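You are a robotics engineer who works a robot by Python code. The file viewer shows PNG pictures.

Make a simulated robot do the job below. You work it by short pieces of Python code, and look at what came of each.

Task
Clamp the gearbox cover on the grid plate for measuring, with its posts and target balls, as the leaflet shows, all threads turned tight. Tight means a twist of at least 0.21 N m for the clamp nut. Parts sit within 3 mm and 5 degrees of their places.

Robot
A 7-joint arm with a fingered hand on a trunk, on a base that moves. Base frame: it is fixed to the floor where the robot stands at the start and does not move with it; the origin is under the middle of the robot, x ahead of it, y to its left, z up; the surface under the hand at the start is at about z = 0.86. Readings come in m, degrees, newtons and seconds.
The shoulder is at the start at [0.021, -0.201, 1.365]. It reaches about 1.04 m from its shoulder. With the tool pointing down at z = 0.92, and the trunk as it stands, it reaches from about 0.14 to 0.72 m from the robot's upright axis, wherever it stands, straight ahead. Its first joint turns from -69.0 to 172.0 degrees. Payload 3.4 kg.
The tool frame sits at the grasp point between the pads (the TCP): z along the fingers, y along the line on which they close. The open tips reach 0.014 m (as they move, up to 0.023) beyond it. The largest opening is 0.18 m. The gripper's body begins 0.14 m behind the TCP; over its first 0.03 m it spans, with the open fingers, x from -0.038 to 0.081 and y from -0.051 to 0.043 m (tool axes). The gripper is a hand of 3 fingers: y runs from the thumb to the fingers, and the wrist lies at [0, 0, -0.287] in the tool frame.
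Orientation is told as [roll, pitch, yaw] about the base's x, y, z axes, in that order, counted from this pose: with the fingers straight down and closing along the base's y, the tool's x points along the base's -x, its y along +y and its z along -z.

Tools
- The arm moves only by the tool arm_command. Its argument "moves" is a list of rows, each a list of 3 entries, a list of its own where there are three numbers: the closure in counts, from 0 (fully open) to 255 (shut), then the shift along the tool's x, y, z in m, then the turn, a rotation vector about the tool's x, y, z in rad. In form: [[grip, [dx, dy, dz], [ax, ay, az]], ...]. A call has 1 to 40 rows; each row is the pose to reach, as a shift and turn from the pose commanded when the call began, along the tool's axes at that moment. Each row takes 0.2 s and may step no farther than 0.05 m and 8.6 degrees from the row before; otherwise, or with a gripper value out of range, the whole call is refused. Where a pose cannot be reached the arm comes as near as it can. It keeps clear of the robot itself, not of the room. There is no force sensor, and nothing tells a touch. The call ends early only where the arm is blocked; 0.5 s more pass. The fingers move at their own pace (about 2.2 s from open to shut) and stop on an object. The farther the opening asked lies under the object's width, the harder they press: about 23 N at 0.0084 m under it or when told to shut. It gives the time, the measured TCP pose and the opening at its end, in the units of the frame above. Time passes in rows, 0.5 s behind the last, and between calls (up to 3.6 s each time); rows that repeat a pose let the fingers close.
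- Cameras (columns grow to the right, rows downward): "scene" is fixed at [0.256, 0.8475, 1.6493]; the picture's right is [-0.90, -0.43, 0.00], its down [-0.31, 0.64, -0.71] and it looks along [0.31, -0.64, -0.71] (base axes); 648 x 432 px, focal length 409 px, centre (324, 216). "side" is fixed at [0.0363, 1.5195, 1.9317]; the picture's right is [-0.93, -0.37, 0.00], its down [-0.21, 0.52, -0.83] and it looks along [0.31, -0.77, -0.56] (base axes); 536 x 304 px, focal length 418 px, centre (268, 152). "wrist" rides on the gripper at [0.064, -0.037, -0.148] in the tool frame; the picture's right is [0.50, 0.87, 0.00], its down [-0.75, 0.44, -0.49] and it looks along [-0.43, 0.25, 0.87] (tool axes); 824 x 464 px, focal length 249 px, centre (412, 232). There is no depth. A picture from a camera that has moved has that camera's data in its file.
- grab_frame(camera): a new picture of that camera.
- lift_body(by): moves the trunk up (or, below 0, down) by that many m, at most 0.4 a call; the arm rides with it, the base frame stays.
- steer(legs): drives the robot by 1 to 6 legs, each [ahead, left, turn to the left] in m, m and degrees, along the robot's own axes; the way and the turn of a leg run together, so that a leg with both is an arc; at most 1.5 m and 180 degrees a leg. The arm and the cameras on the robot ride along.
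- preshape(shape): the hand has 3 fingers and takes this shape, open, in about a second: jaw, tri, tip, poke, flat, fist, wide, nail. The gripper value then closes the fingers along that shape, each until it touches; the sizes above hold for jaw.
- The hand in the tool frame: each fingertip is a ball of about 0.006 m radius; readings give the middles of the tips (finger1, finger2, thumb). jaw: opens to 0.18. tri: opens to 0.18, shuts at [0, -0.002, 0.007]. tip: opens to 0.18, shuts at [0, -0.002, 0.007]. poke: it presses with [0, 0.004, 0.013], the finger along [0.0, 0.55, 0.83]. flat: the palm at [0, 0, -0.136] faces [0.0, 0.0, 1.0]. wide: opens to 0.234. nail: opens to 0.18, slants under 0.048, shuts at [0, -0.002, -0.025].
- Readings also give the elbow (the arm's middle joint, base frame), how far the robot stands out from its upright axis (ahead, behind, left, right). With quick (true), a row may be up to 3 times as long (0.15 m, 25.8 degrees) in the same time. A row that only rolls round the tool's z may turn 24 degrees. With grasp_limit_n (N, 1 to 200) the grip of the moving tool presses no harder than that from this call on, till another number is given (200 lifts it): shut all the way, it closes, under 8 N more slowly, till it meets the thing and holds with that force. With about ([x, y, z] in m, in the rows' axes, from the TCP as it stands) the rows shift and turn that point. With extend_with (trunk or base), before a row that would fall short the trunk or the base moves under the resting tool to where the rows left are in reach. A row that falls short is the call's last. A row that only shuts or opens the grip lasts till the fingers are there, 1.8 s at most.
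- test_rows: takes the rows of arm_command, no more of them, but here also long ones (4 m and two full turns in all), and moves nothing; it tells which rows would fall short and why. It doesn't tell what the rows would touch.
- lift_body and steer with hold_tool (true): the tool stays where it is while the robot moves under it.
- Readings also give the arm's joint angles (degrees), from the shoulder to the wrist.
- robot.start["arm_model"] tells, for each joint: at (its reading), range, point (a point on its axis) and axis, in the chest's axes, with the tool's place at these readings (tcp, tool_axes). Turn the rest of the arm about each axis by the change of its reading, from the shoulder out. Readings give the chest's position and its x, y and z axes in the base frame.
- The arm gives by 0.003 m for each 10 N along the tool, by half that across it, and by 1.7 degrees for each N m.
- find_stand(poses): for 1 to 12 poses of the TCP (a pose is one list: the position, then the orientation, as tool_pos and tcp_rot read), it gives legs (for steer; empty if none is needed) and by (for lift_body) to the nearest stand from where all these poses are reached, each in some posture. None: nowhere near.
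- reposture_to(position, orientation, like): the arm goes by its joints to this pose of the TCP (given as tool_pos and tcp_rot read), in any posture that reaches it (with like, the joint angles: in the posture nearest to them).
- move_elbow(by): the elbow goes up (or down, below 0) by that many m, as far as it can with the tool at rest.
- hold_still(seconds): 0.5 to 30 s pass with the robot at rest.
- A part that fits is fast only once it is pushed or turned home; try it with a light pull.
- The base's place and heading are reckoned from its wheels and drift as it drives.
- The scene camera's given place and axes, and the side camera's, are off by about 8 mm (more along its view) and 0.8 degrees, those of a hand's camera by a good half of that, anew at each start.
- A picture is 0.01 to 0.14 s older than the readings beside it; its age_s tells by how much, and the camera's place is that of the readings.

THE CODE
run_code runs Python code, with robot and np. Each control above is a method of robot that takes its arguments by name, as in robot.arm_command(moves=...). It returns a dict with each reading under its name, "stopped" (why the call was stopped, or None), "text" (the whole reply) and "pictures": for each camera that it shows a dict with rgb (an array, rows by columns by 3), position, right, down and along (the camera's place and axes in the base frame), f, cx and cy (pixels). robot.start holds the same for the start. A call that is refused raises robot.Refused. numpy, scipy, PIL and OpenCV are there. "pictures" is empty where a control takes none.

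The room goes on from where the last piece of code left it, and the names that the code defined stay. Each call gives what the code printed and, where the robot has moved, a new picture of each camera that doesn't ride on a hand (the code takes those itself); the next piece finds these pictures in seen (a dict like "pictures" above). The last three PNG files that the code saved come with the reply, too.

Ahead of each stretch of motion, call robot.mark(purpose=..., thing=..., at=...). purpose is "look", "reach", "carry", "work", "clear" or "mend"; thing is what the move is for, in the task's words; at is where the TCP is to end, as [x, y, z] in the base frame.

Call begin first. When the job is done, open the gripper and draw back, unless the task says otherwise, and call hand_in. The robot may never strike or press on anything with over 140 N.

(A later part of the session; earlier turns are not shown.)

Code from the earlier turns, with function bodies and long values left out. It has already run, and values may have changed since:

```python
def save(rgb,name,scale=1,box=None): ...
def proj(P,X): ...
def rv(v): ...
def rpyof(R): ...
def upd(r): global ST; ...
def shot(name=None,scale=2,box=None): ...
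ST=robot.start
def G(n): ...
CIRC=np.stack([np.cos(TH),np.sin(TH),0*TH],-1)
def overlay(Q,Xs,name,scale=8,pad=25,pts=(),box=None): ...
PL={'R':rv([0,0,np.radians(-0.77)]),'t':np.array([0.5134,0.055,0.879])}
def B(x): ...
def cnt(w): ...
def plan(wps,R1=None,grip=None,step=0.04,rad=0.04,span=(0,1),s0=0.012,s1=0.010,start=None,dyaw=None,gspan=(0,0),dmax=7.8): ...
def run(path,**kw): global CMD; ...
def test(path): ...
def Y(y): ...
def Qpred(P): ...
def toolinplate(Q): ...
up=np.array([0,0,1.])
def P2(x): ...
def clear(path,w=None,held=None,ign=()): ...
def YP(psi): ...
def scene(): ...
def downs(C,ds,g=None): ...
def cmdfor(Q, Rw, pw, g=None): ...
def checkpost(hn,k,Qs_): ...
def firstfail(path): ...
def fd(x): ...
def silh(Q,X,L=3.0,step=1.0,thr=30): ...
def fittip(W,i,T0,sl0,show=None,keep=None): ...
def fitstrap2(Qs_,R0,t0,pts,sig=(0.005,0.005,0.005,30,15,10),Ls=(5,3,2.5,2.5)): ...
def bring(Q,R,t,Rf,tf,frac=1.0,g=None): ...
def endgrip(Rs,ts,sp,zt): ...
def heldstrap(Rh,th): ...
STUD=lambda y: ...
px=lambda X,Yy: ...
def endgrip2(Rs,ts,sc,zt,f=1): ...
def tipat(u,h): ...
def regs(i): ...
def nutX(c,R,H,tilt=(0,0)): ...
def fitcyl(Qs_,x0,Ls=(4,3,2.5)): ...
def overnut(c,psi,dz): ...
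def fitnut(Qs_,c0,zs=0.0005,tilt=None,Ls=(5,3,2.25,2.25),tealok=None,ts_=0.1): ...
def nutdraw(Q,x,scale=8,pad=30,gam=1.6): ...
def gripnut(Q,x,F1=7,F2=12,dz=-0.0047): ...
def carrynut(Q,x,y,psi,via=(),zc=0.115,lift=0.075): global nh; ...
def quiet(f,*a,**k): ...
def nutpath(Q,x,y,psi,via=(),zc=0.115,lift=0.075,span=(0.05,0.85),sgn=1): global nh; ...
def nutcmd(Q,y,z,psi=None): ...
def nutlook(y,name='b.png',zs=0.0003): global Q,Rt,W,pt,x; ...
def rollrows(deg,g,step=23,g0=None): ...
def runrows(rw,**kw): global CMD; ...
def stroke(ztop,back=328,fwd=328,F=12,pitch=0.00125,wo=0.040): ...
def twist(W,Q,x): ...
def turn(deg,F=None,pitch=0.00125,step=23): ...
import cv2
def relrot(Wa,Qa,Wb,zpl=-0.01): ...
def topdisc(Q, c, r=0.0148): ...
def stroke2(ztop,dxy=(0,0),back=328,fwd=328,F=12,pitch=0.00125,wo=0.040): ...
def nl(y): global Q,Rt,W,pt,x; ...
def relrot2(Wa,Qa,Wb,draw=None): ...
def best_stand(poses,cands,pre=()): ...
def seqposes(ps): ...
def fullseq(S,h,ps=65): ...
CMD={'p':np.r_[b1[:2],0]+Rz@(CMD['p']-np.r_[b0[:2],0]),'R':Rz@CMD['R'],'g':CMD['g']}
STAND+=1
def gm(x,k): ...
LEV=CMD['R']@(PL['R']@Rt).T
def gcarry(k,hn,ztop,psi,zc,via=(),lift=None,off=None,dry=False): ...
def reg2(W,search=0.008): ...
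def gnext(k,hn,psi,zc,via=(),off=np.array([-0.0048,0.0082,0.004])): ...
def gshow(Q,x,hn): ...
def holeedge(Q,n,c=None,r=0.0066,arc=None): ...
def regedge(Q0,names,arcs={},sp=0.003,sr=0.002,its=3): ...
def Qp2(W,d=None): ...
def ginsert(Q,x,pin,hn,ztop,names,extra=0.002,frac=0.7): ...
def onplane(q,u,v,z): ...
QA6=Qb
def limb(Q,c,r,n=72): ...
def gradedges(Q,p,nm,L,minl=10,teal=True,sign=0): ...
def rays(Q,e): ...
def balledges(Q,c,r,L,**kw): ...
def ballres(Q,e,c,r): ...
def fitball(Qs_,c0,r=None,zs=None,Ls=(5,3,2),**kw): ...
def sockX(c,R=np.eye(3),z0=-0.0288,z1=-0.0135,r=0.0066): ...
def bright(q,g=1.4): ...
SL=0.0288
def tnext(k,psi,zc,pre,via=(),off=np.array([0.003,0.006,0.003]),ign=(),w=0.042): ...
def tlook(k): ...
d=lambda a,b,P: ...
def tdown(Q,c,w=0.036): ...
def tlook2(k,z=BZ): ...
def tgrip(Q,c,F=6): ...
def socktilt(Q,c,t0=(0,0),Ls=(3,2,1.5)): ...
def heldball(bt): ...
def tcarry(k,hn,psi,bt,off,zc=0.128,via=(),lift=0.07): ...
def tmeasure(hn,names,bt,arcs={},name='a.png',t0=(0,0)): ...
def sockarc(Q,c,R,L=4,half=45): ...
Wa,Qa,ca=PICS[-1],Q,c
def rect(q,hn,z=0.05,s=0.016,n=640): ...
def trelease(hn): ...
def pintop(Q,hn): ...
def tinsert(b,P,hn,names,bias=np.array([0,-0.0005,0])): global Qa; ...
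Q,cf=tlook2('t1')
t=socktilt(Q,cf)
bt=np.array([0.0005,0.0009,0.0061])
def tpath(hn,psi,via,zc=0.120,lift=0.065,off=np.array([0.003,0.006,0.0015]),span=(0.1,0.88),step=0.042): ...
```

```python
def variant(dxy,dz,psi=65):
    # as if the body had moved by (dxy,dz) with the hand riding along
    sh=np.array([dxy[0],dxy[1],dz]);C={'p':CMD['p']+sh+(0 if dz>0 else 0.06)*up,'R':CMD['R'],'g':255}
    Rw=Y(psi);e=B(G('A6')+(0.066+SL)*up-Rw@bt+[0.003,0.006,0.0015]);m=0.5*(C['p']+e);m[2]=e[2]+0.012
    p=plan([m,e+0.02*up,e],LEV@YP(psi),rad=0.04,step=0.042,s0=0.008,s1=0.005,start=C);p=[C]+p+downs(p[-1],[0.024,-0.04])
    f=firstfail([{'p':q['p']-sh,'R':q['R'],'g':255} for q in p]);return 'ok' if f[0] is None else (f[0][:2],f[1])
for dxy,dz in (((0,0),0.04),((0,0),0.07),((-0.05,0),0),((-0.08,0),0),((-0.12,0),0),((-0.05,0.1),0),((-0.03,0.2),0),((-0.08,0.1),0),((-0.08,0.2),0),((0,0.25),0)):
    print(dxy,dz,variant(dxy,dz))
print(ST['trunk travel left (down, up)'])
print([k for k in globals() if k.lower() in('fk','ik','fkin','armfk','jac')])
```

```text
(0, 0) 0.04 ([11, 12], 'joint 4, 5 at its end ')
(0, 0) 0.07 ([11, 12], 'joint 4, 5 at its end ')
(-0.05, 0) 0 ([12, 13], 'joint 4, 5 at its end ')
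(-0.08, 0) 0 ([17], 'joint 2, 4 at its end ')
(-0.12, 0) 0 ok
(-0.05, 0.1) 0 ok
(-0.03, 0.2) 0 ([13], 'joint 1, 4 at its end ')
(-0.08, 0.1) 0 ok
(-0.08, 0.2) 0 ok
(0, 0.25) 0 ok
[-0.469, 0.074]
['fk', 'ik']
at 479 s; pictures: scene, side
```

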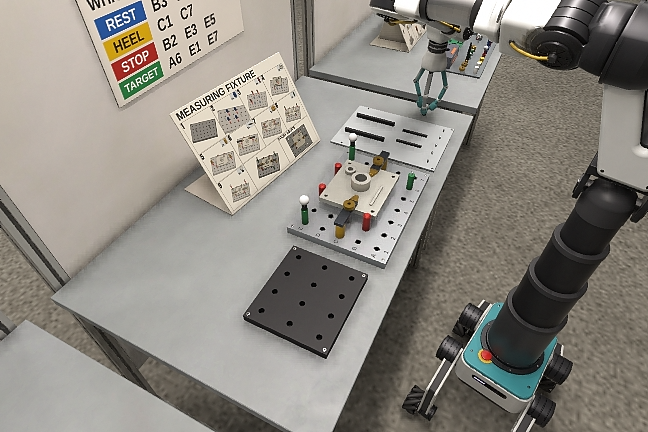

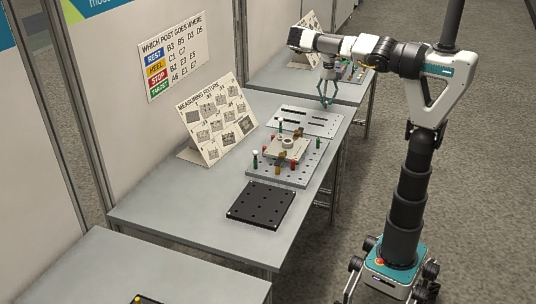

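```python
for dxy in ((-0.085,0.28),(-0.085,0.32),(-0.085,0.24),(-0.06,0.28),(-0.11,0.28)): print(dxy,variant(dxy,0))
print('wall foot (base frame)',[np.round(B(onplane(QA6,u/2,v/2,-0.8825)),2) for u,v in ((1440,555),(1290,720))])
h=np.radians(ST['robot x, y, heading'][2]);dxy=np.array([-0.085,0.28]);leg=[float(np.cos(h)*dxy[0]+np.sin(h)*dxy[1]),float(-np.sin(h)*dxy[0]+np.cos(h)*dxy[1]),0.0];print(leg,ST['stands out'])
p=plan([CMD['p']+0.09*up],s0=0.006,s1=0.012,step=0.03);print(len(p),test(p).split('\n')[0])
```

```text
(-0.085, 0.28) ok
(-0.085, 0.32) ok
(-0.085, 0.24) ok
(-0.06, 0.28) ok
(-0.11, 0.28) ok
wall foot (base frame) [array([-1.37,  0.68,  0.  ]), array([-1.35,  1.44,  0.  ])]
[0.25395687451261123, 0.14536473398932026, 0.0] [0.29, 0.438, 0.265, 0.685]
5 every row is in reach
at 479 s; pictures: scene, side
```

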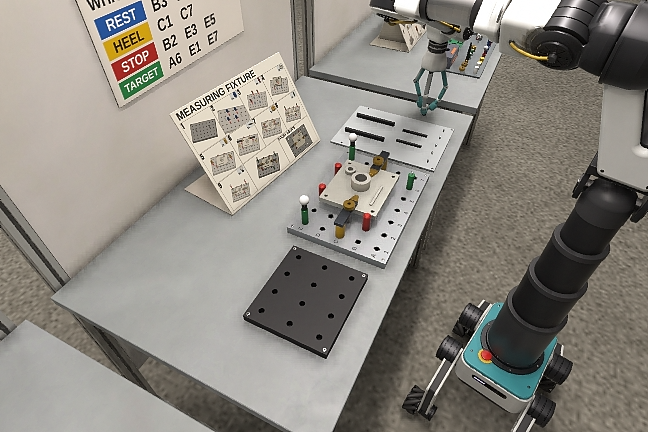

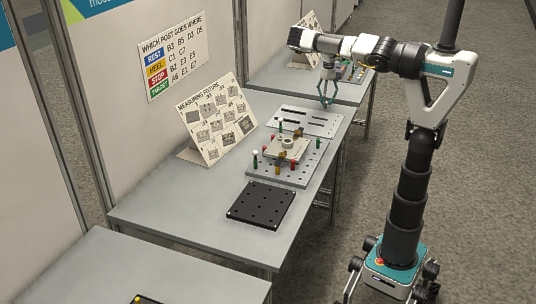

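```python
robot.mark(purpose='carry',thing='target ball',at=[float(a) for a in B(G('A6')+(0.05+SL+bt[2])*up)])
p=plan([CMD['p']+0.10*up],s0=0.006,s1=0.012,step=0.03);assert test(p).startswith('every');r=run(p);print(r['fingertips'])
T=np.array(r['fingertips']);assert np.hypot(T[:,0],T[:,1]).min()>0.014
b0=np.array(ST['robot x, y, heading']);off0=np.array(ST['tool_pos'])-CMD['p']
r=upd(robot.steer(legs=[leg]));b1=np.array(r['robot x, y, heading']);print(b0,b1,r['fingertips'])
Rz=rv([0,0,np.radians(b1[2]-b0[2])]);CMD={'p':np.r_[b1[:2],0]+Rz@(CMD['p']-np.r_[b0[:2],0]),'R':Rz@CMD['R'],'g':CMD['g']};STAND+=1
print('read-cmd',np.round((np.array(r['tool_pos'])-CMD['p'])*1000,1),np.round(off0*1000,1))
W=shot('a.png');Q=Qp2(W);overlay(Q,[G(n)+CIRC*0.0066 for n in ['A7','B7','D7','B6','A5','D6','E6']],'b.png',5,20)
```

```text
t 480.6 pos [0.5034, -0.4671, 0.9965] rot [0.0, -0.2, 64.4] w 0.0228 q [-35.2, 95.8, -129.0, 107.0, 90.4, 74.0, -90.4] stopped None
  rows 5 read-cmd mm [-6.7 -3.3  0.2] deg [ 0.06  0.42 -0.59]
[[0.0158, 0.0073, 0.0065], [-0.0142, 0.0078, 0.0068], [0.0, -0.0158, 0.0061]]
t 483.2 pos [0.4159, -0.1911, 0.9972] rot [0.1, -0.2, 64.3] w 0.0228 q [-35.2, 95.8, -129.0, 107.0, 90.4, 74.0, -90.4] stopped None
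[-0.0167  0.0057 77.1   ] [-0.106   0.2841 77.1   ] [[0.0158, 0.0073, 0.0065], [-0.0142, 0.0078, 0.0068], [0.0, -0.0158, 0.0061]]
read-cmd [-4.9 -5.7  0.9] [-6.7 -3.3  0.2]
at 483 s; pictures: scene, side, a.png, b.png
```

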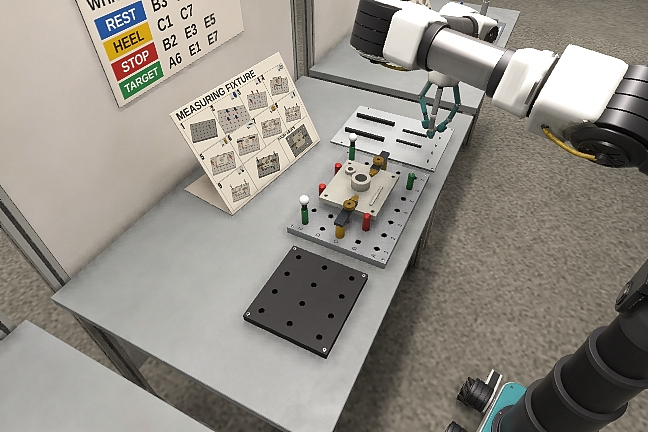

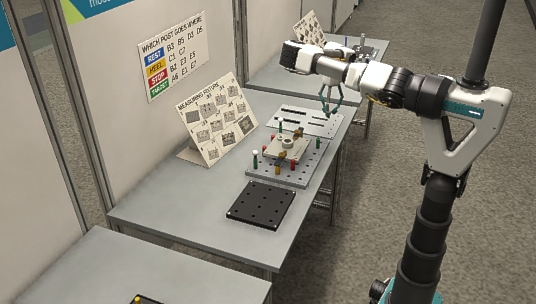

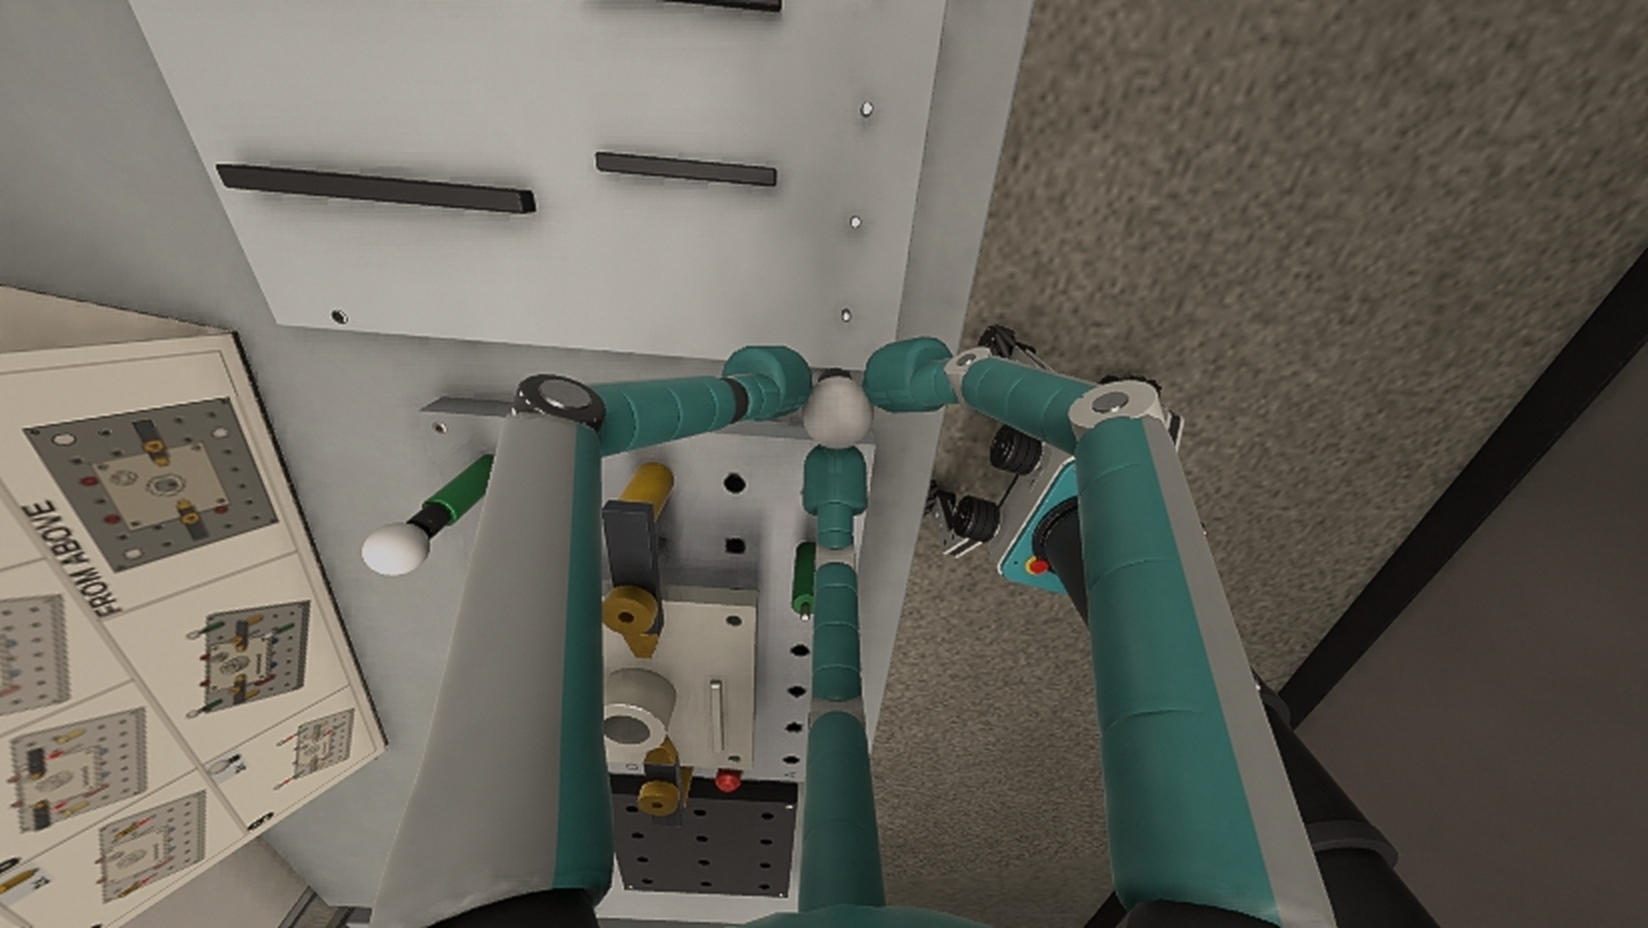

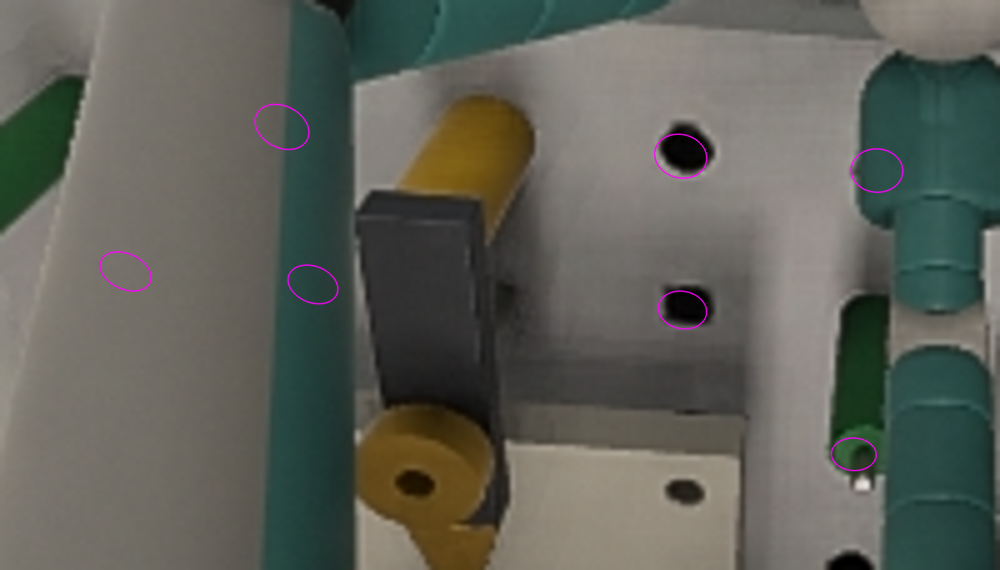

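```python
Q=regedge(Q,['B7','B6','A4','A3','A2'],its=4);Qside=Q;DRIFT=np.array(Q['position'])-np.array(Qpred(W)['position']);print(DRIFT*1000)
Rt,pt=toolinplate(Q);Rw=Y(rpyof(Rt)[2]);A=cmdfor(Q,Rw,G('A6')+(0.0675+SL)*up-Rw@bt)
p=plan([A['p']+0.013*up,A['p']],A['R'],rad=0.03,step=0.035,s0=0.01,s1=0.005);cl=clear(p,0.022,heldball(bt),ign=['A6']);t_=test(p+downs(p[-1],[0.024,-0.04]));print(len(p),t_.split('\n')[0],np.round([P2(a['p'])*1000 for a in p]).tolist());assert cl>0.012 and t_.startswith('every')
r=run(p);print(r['fingertips'],r['elbow'])
Q,c,t,b=tmeasure('A6',['A7','B7','B6','E6'],bt,t0=t);P=pintop(Q,'A6');QA6h=Q
```

```text
{'B7': 48, 'B6': 48, 'A4': 40, 'A3': 48, 'A2': 48} res mm 0.31 x [ 0.06  0.17 -0.94  0.53  1.03 -0.44 -0.02] tool [-102.71 -250.8   113.06] [ 0.1  -0.17 64.57]
[ 2.3927 -0.7932 -1.6158]
clearance mm {'cov0': 32, 'cov1': 37, 'cov3': 43, 'cov2': 46}
8 every row is in reach [[-100.0, -231.0, 114.0], [-99.0, -205.0, 115.0], [-98.0, -174.0, 115.0], [-98.0, -144.0, 115.0], [-97.0, -117.0, 116.0], [-96.0, -100.0, 114.0], [-96.0, -93.0, 109.0], [-96.0, -93.0, 103.0]]
t 485.9 pos [0.4216, -0.0409, 0.9862] rot [0.1, -0.2, 64.3] w 0.0228 q [-36.0, 118.1, -109.6, 128.6, 90.3, 52.8, -92.4] stopped None
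  rows 8 read-cmd mm [-4.2 -6.3  0.5] deg [ 0.29  0.52 -0.69]
[[0.0143, 0.0093, 0.0071], [-0.0155, 0.0077, 0.0071], [0.0, -0.0158, 0.0061]] [0.46, 0.2573, 1.4917]
{'A7': 48, 'B7': 48, 'B6': 40, 'E6': 48} res mm 0.23 x [-0.02 -0.33 -1.04  0.03 -0.22  0.18  1.56] tool [ -97.5  -100.35  103.  ] [ 0.02 -0.13 64.61]
ball [ -98.63 -100.02   96.9    12.4 ] res 0.16 [40]
socket tilt deg [ 0.67 -0.3 ] 25 0.1
in tool [0.2  1.17 6.1 ] socket bottom [-98.48 -99.68  68.11]
post tilt [-0.1255 -0.0505] 0.096 [100] pin top [-100.0529  -99.8686   59.9998]
at 486 s; pictures: scene, side, a.png, b.png
```

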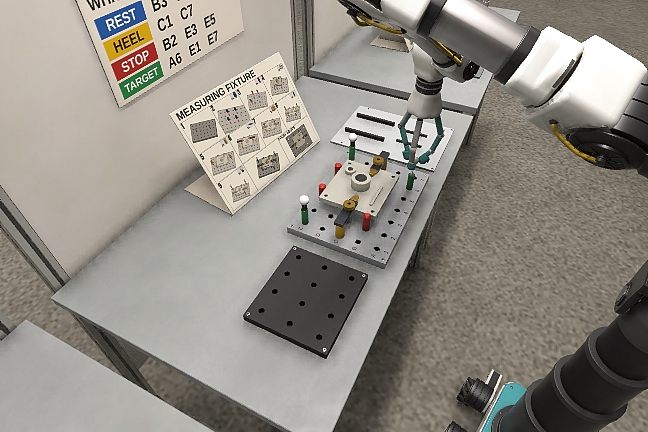

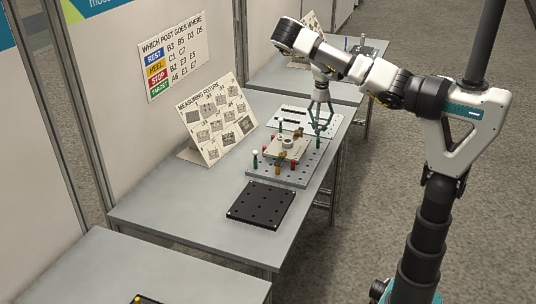

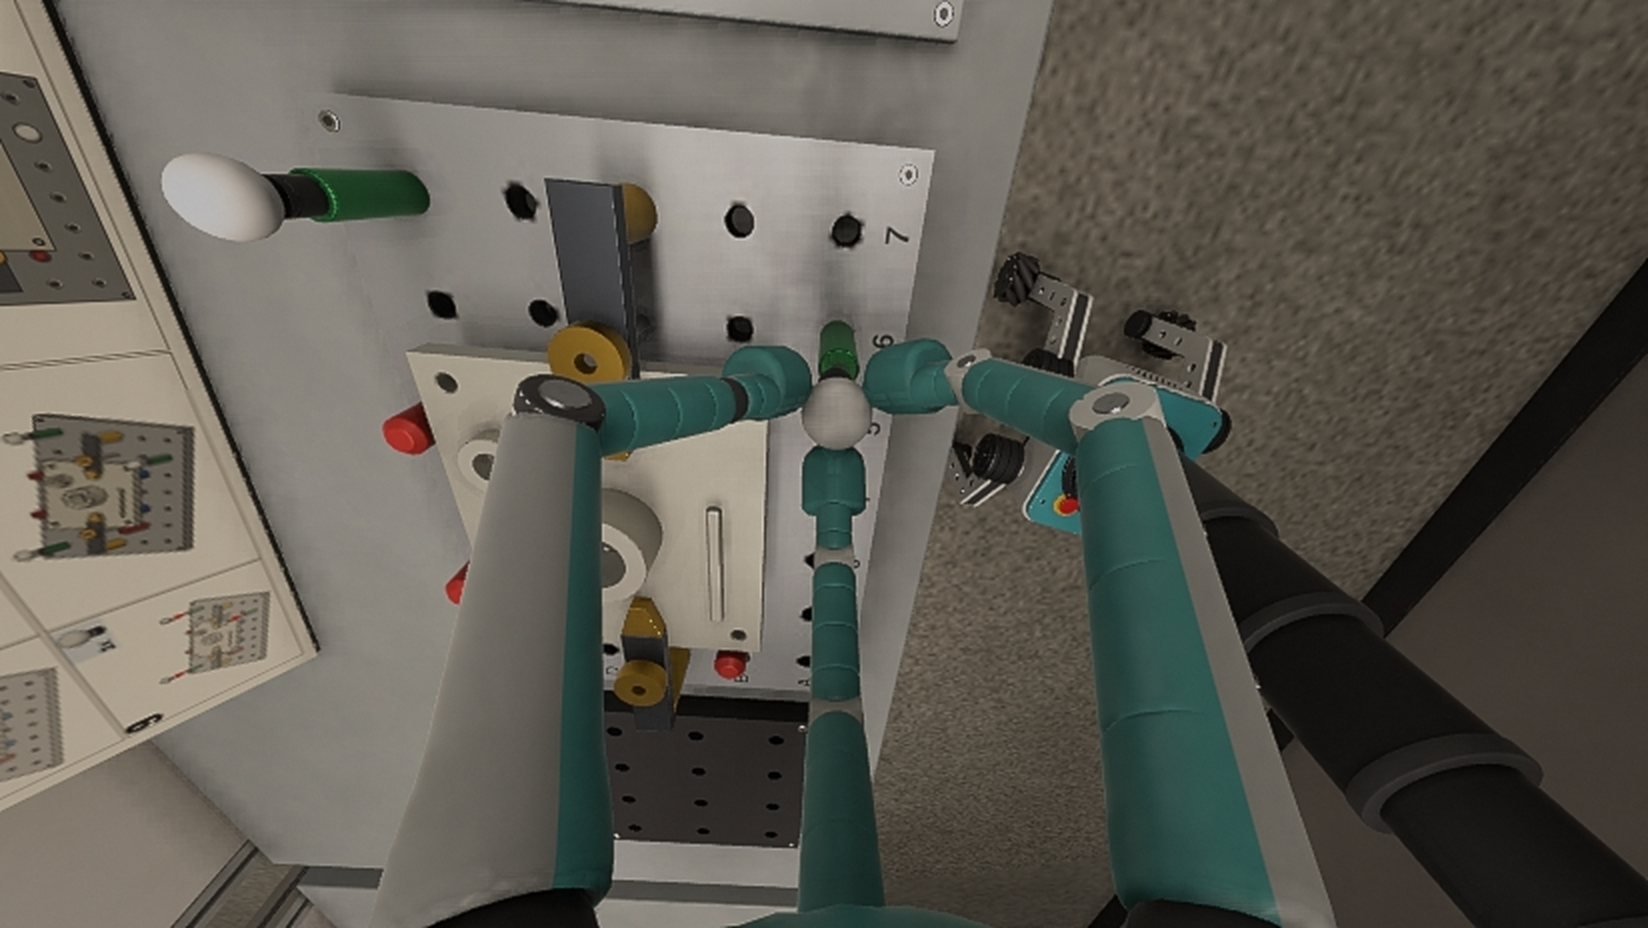

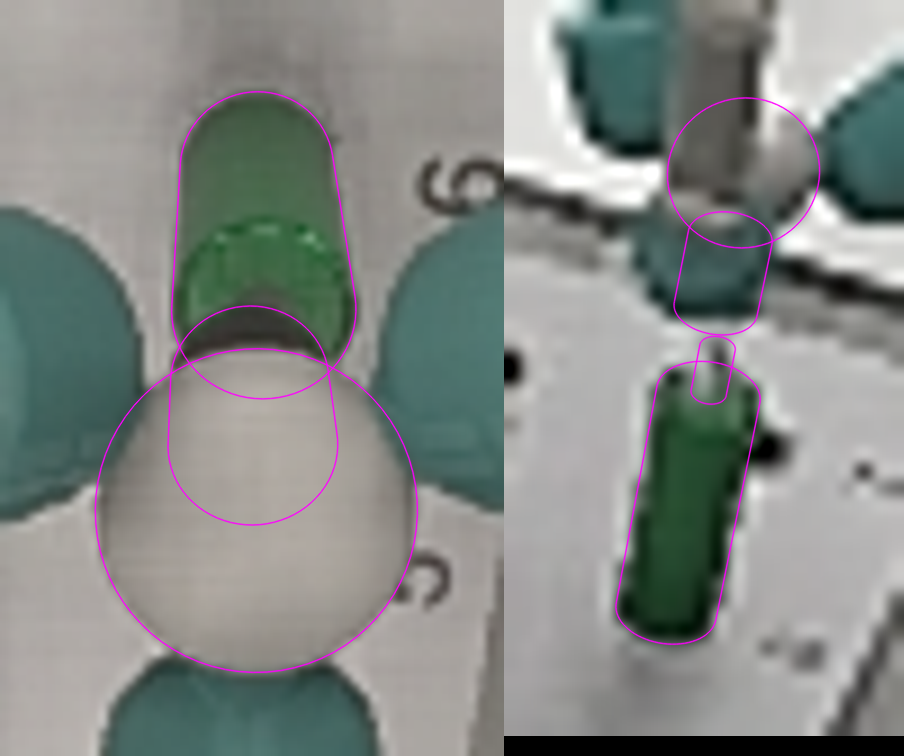

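```python
Q,c,t,b=tinsert(b,P,'A6',['A7','B7','B6','E6'],bias=np.array([0,-0.0001,0]))
```

```text
t 488.1 pos [0.4196, -0.0415, 0.9649] rot [-0.1, 0.0, 64.2] w 0.023 q [-35.0, 116.2, -107.6, 127.9, 93.4, 50.6, -94.2] stopped None
  rows 8 read-cmd mm [-4.6 -6.8 -0. ] deg [ 0.03  0.43 -0.79]
[[0.0141, 0.0087, 0.0063], [-0.0155, 0.0077, 0.0071], [0.0, -0.0158, 0.0061]]
{'A7': 48, 'B7': 48, 'B6': 34, 'E6': 48} res mm 0.24 x [-0.13 -0.12 -0.07  0.12 -0.37  0.56  1.68] tool [ -98.95 -101.56   82.44] [-0.14 -0.01 64.6 ]
ball [ -99.99 -100.29   76.35   12.4 ] res 0.33 [36]
socket tilt deg [ 0.19 -5.19] 23 0.21
in tool [-0.7   1.49  6.09] socket bottom [ -97.38 -100.19   47.66]
cmd [-97.8558 -92.6858  82.473 ]
at 488 s; pictures: scene, side, b.png, a.png
```

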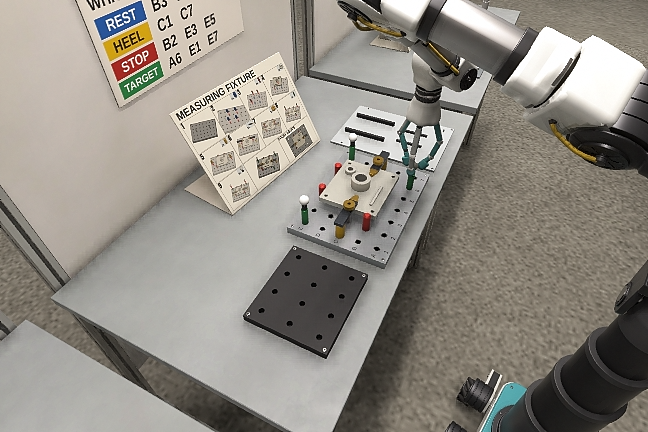

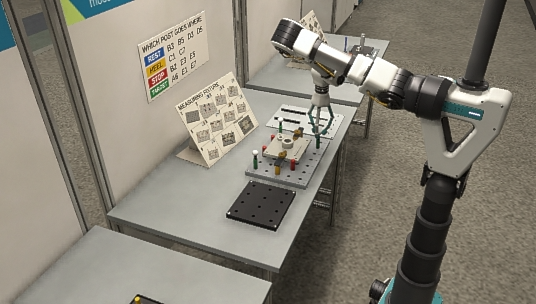

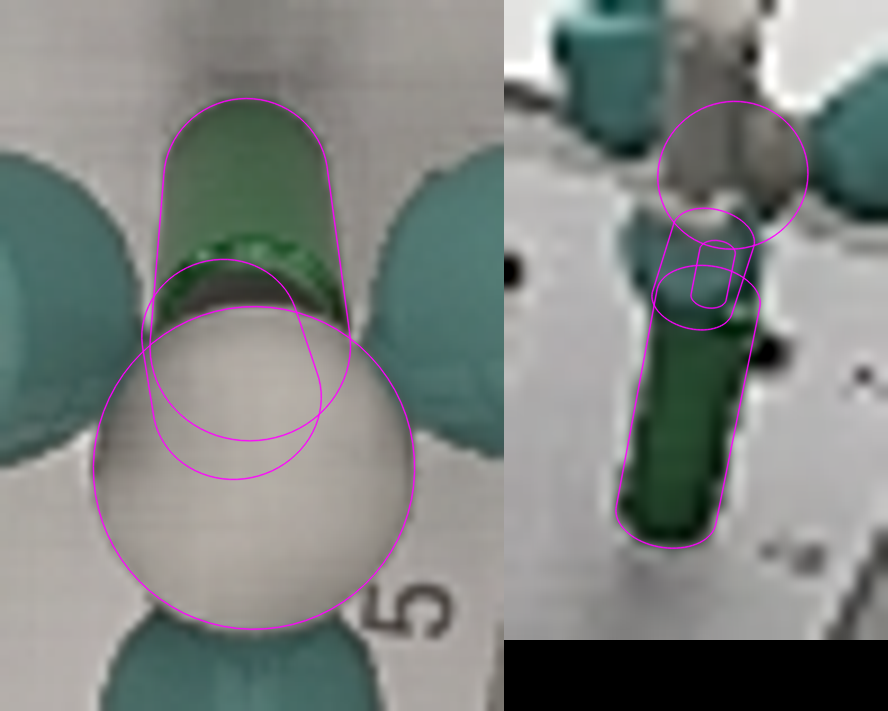

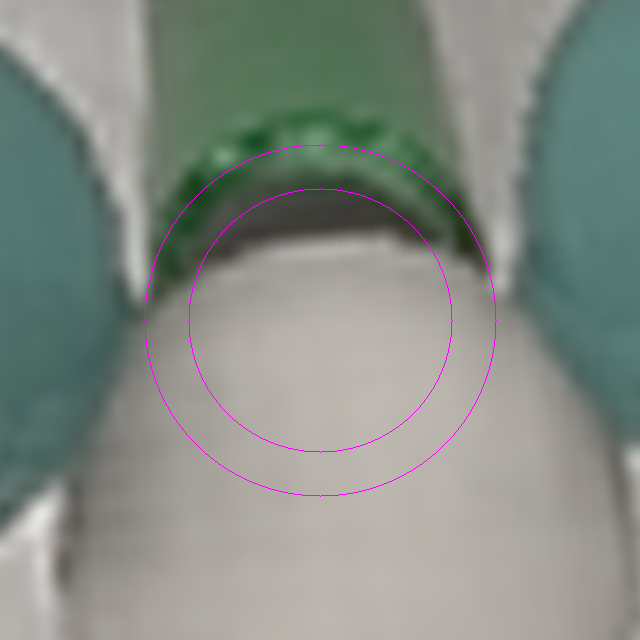

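```python
robot.mark(purpose='work',thing='target ball',at=[float(a) for a in CMD['p']-0.003*up])
A={'p':CMD['p']+PL['R']@np.array([0,0.0009,0]),'R':CMD['R'],'g':255}
p=[A]+downs(A,[0.0013,0.0026]);r=run(p,grasp_limit_n=11);print(r['fingertips'])
W=shot();Q=regedge(Qp2(W),['A7','B7','B6','E6']);print(P2(CMD['p'])*1000)
save(np.hstack([rect(Qa,'A6'),rect(Q,'A6')]),'a.png')
```

```text
t 489.3 pos [0.4211, -0.0405, 0.9637] rot [-0.2, 0.1, 64.2] w 0.0233 q [-34.9, 116.3, -107.3, 128.0, 93.7, 50.1, -94.3] stopped None
  rows 3 read-cmd mm [-3.2 -6.7  1.4] deg [-0.11  0.38 -0.79]
[[0.0141, 0.0087, 0.0063], [-0.0144, 0.0079, 0.0064], [-0.0002, -0.0152, 0.0054]]
{'A7': 48, 'B7': 48, 'B6': 37, 'E6': 48} res mm 0.23 x [-0.05 -0.06 -0.37  0.06 -0.35  0.23  1.65] tool [ -98.72 -100.29   81.24] [-0.21  0.15 64.58]
[-97.8558 -91.7858  79.873 ]
at 489 s; pictures: scene, side, a.png
```

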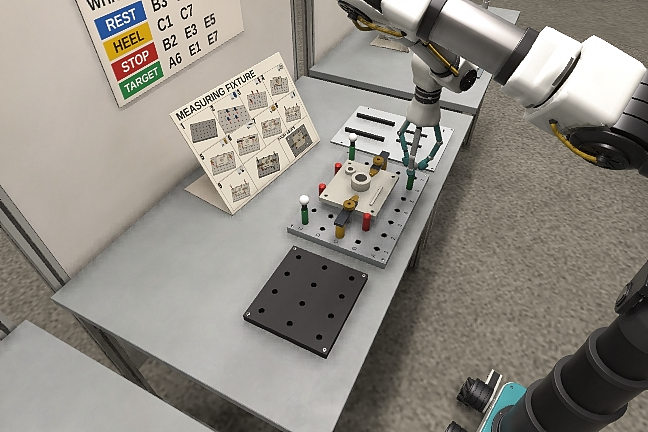

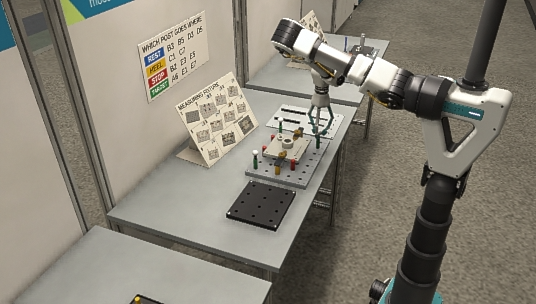

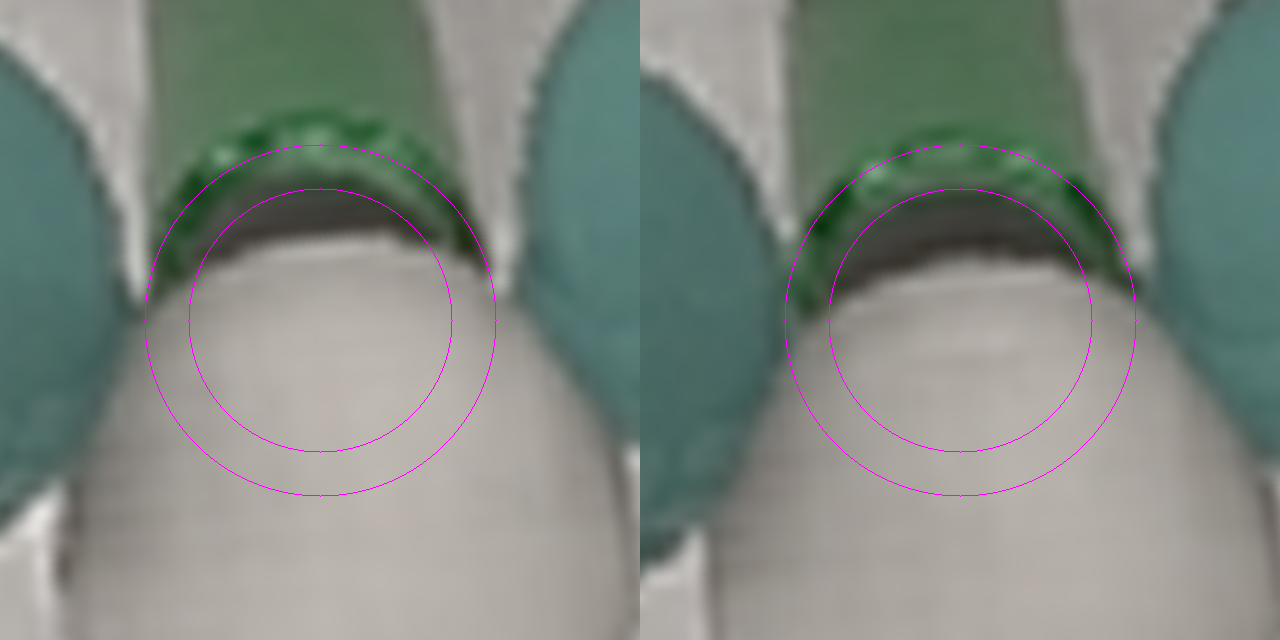

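```python
pre=trelease('A6');c=P2(CMD['p']);e=B([-0.085,-0.19,0.20])
robot.mark(purpose='clear',thing='target ball',at=[float(a) for a in e])
q=plan([B([c[0],c[1],0.15]),e],None,cnt(0.11),s0=0.008,s1=0.012,step=0.04,rad=0.03,start=pre[-1],gspan=(0.35,0.6))
t_=test(pre+q);print(t_.split('\n')[0],np.round([np.r_[P2(a['p'])*1000,a['g']] for a in q]).tolist());assert t_.startswith('every')
run(pre);run(q)
W=shot('a.png');QF_=regedge(Qp2(W),['A7','B7','D7','B6','E6','A4','A3','A2']);Qs=scene();save(Qs['rgb'],'b.png',7,(260,100,480,290))
```

```text
every row is in reach [[-98.0, -92.0, 93.0, 195.0], [-98.0, -92.0, 114.0, 195.0], [-97.0, -99.0, 147.0, 184.0], [-93.0, -127.0, 168.0, 105.0], [-89.0, -157.0, 183.0, 99.0], [-87.0, -178.0, 194.0, 99.0], [-85.0, -190.0, 200.0, 99.0]]
t 490.3 pos [0.4199, -0.0401, 0.9656] rot [-0.1, -0.1, 64.2] w 0.0413 q [-35.0, 116.4, -107.5, 128.0, 93.4, 50.5, -94.2] stopped None
  rows 2 read-cmd mm [-4.4 -6.3  0.3] deg [ 0.12  0.39 -0.79]
t 492.8 pos [0.4319, -0.1384, 1.0808] rot [-0.1, -0.1, 64.2] w 0.1088 q [-38.2, 109.5, -130.4, 115.0, 80.4, 75.2, -87.4] stopped None
  rows 7 read-cmd mm [-4.4 -6.3 -1.6] deg [ 0.12  0.39 -0.79]
{'A7': 48, 'B7': 48, 'D7': 1, 'B6': 48, 'E6': 48, 'A4': 37, 'A3': 0, 'A2': 17} res mm 0.3 x [-0.68 -0.42 -0.3   0.09 -0.17  0.5   0.45] tool [ -86.99 -197.69  198.7 ] [-0.16  0.01 64.6 ]
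at 493 s; pictures: scene, side, a.png, b.png
```

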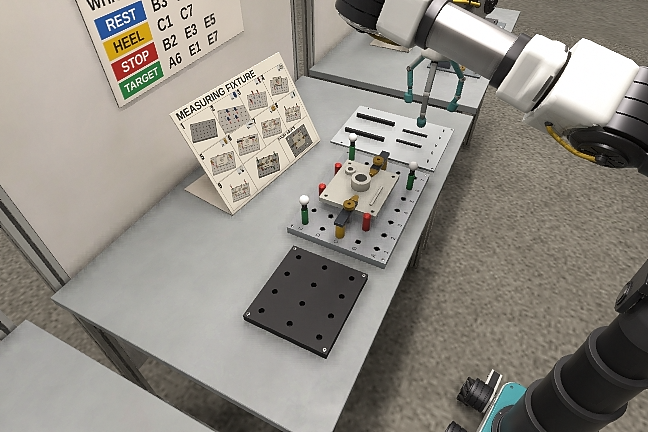

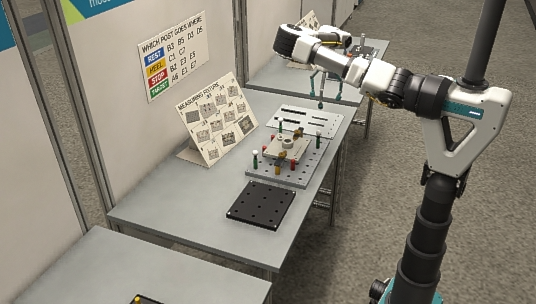

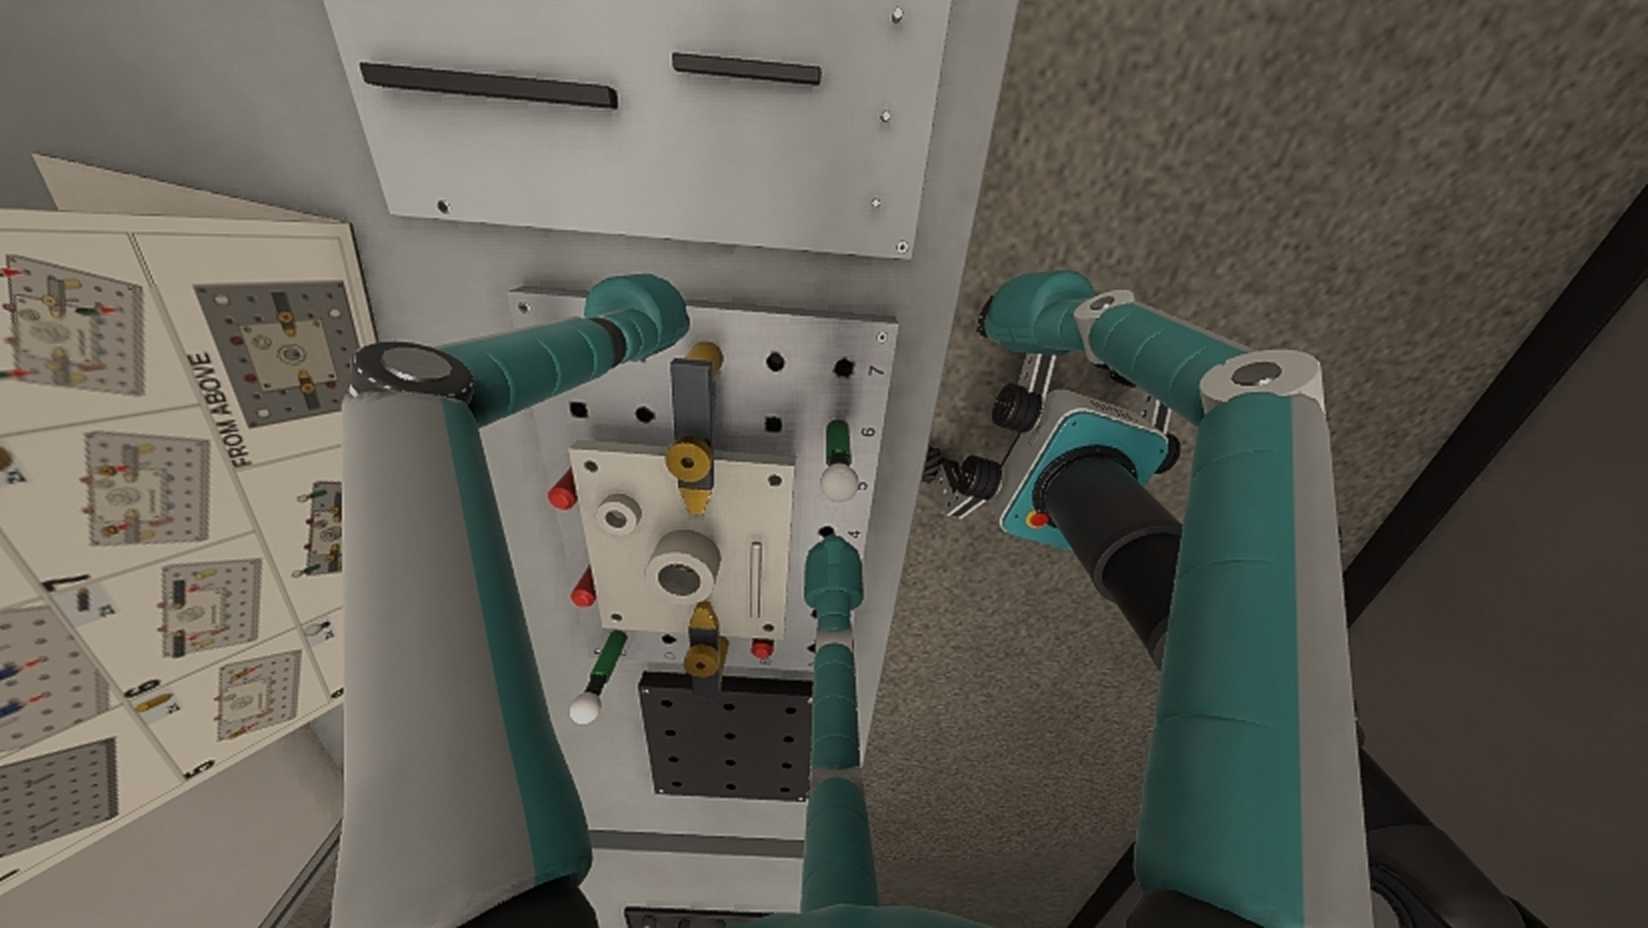

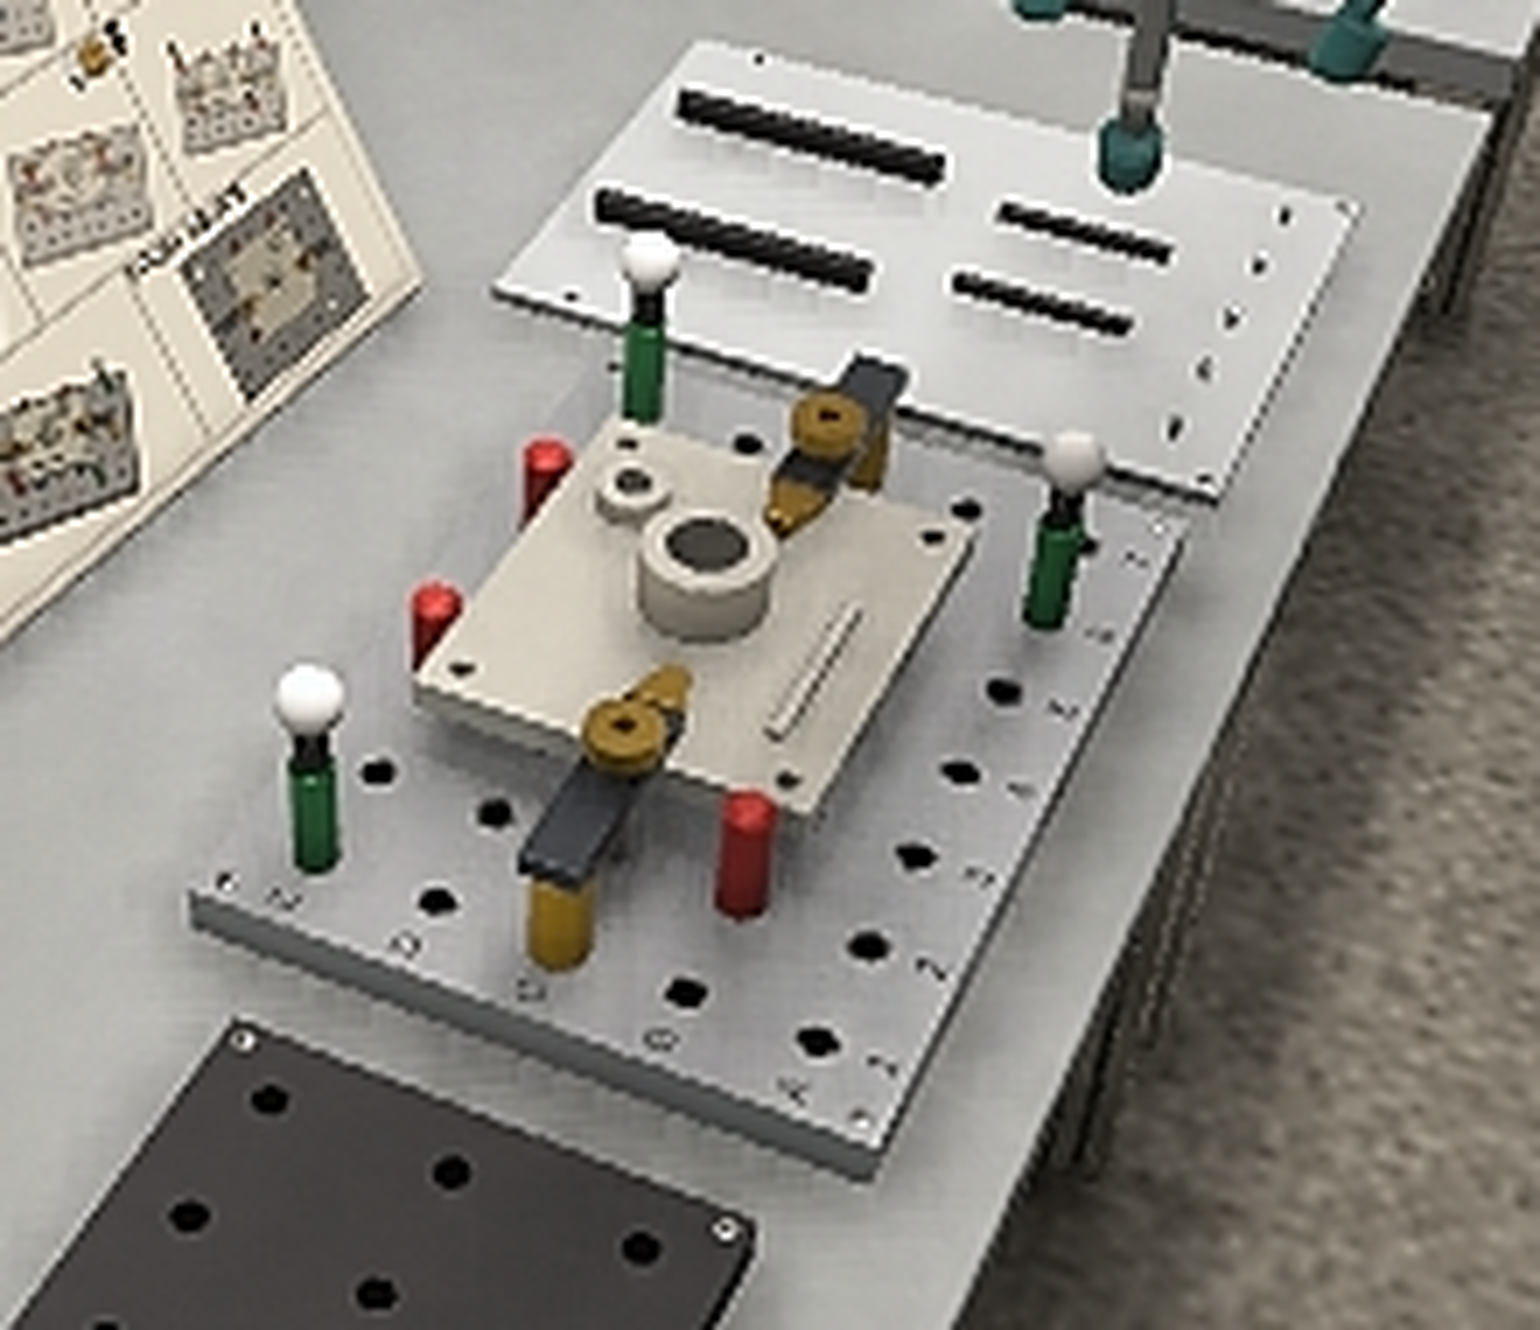

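```python
for hn,qs in (('A6',[QF_,Qs]),('E1',[QF_,Qs]),('E7',[QA6h,Qside,Qs])):
    c=fitball(qs,G(hn)+0.0788*up,r=0.0123,Ls=(3,2,2));print(hn,'ball centre off mm',np.round((c[:3]-G(hn)-0.0788*up)*1000,1))
for hn,k in (('A6','g'),('E1','g')): checkpost(hn,k,[QF_,Qs])
def sideview(q,hn,n=700):
    c=G(hn);v=np.array(q['position'])-c;a=np.cross(up,v);a/=np.linalg.norm(a);S,Z=np.meshgrid(np.linspace(-0.02,0.02,n*4//11),np.linspace(0.1,-0.01,n))
    uv=(proj(q,(c+S[...,None]*a+Z[...,None]*up).reshape(-1,3))-0.5).reshape(*S.shape,2).astype(np.float32)
    return np.clip(cv2.remap(bright(q,1.5)['rgb'].astype(np.float32),uv[...,0],uv[...,1],cv2.INTER_CUBIC),0,255).astype(np.uint8)
save(np.hstack([sideview(QF_,'A6'),sideview(QF_,'E1'),sideview(QA6h,'E7'),sideview(Qs,'A6'),sideview(Qs,'E1'),sideview(Qs,'E7')]),'a.png')
# top view at the straps' and the cover's heights, with their nominal outlines
def top(q,z,lines,s=5):
    X,Yy=np.meshgrid(np.arange(-0.12,0.12,0.001/s*1.0),np.arange(0.175,-0.175,-0.001/s));uv=(proj(q,np.stack([X,Yy,np.full_like(X,z)],-1).reshape(-1,3))-0.5).reshape(*X.shape,2).astype(np.float32)
    im=np.clip(cv2.remap(bright(q,1.3)['rgb'].astype(np.float32),uv[...,0],uv[...,1],cv2.INTER_CUBIC),0,255).astype(np.uint8).copy()
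    for L in lines: cv2.polylines(im,[np.array([[(a+0.12)*1000*s,(0.175-b)*1000*s] for a,b in L]).round().astype(np.int32)],True,(255,0,255),1)
    return im
st=[[(-0.011,y*0.072),(0.011,y*0.072),(0.011,y*0.162),(-0.011,y*0.162)] for y in (1,-1)]
cv_=[[(-0.07,-0.09),(0.09,-0.09),(0.09,0.09),(-0.07,0.09)]]
save(np.hstack([top(QF_,0.0537,st,4),top(QF_,0.044,cv_,4)]),'b.png')
```

```text
ball [-100.26 -100.06   79.35   12.3 ] res 0.21 [60, 66]
A6 ball centre off mm [-0.3 -0.1  0.6]
ball [ 99.35 149.04  79.4   12.3 ] res 0.22 [72, 72]
E1 ball centre off mm [-0.6 -1.   0.6]
ball [  99.43 -149.85   79.28   12.3 ] res 0.17 [64, 69, 72]
E7 ball centre off mm [-0.6  0.2  0.5]
A6 off mm [-0.1  0.  -0. ] tilt [0.6 0. ] 0.083 [66, 63]
E1 off mm [-0.3 -0.3 -0.8] tilt [-0.5 -0. ] 0.16 [90, 61]
at 493 s; pictures: a.png, b.png
```

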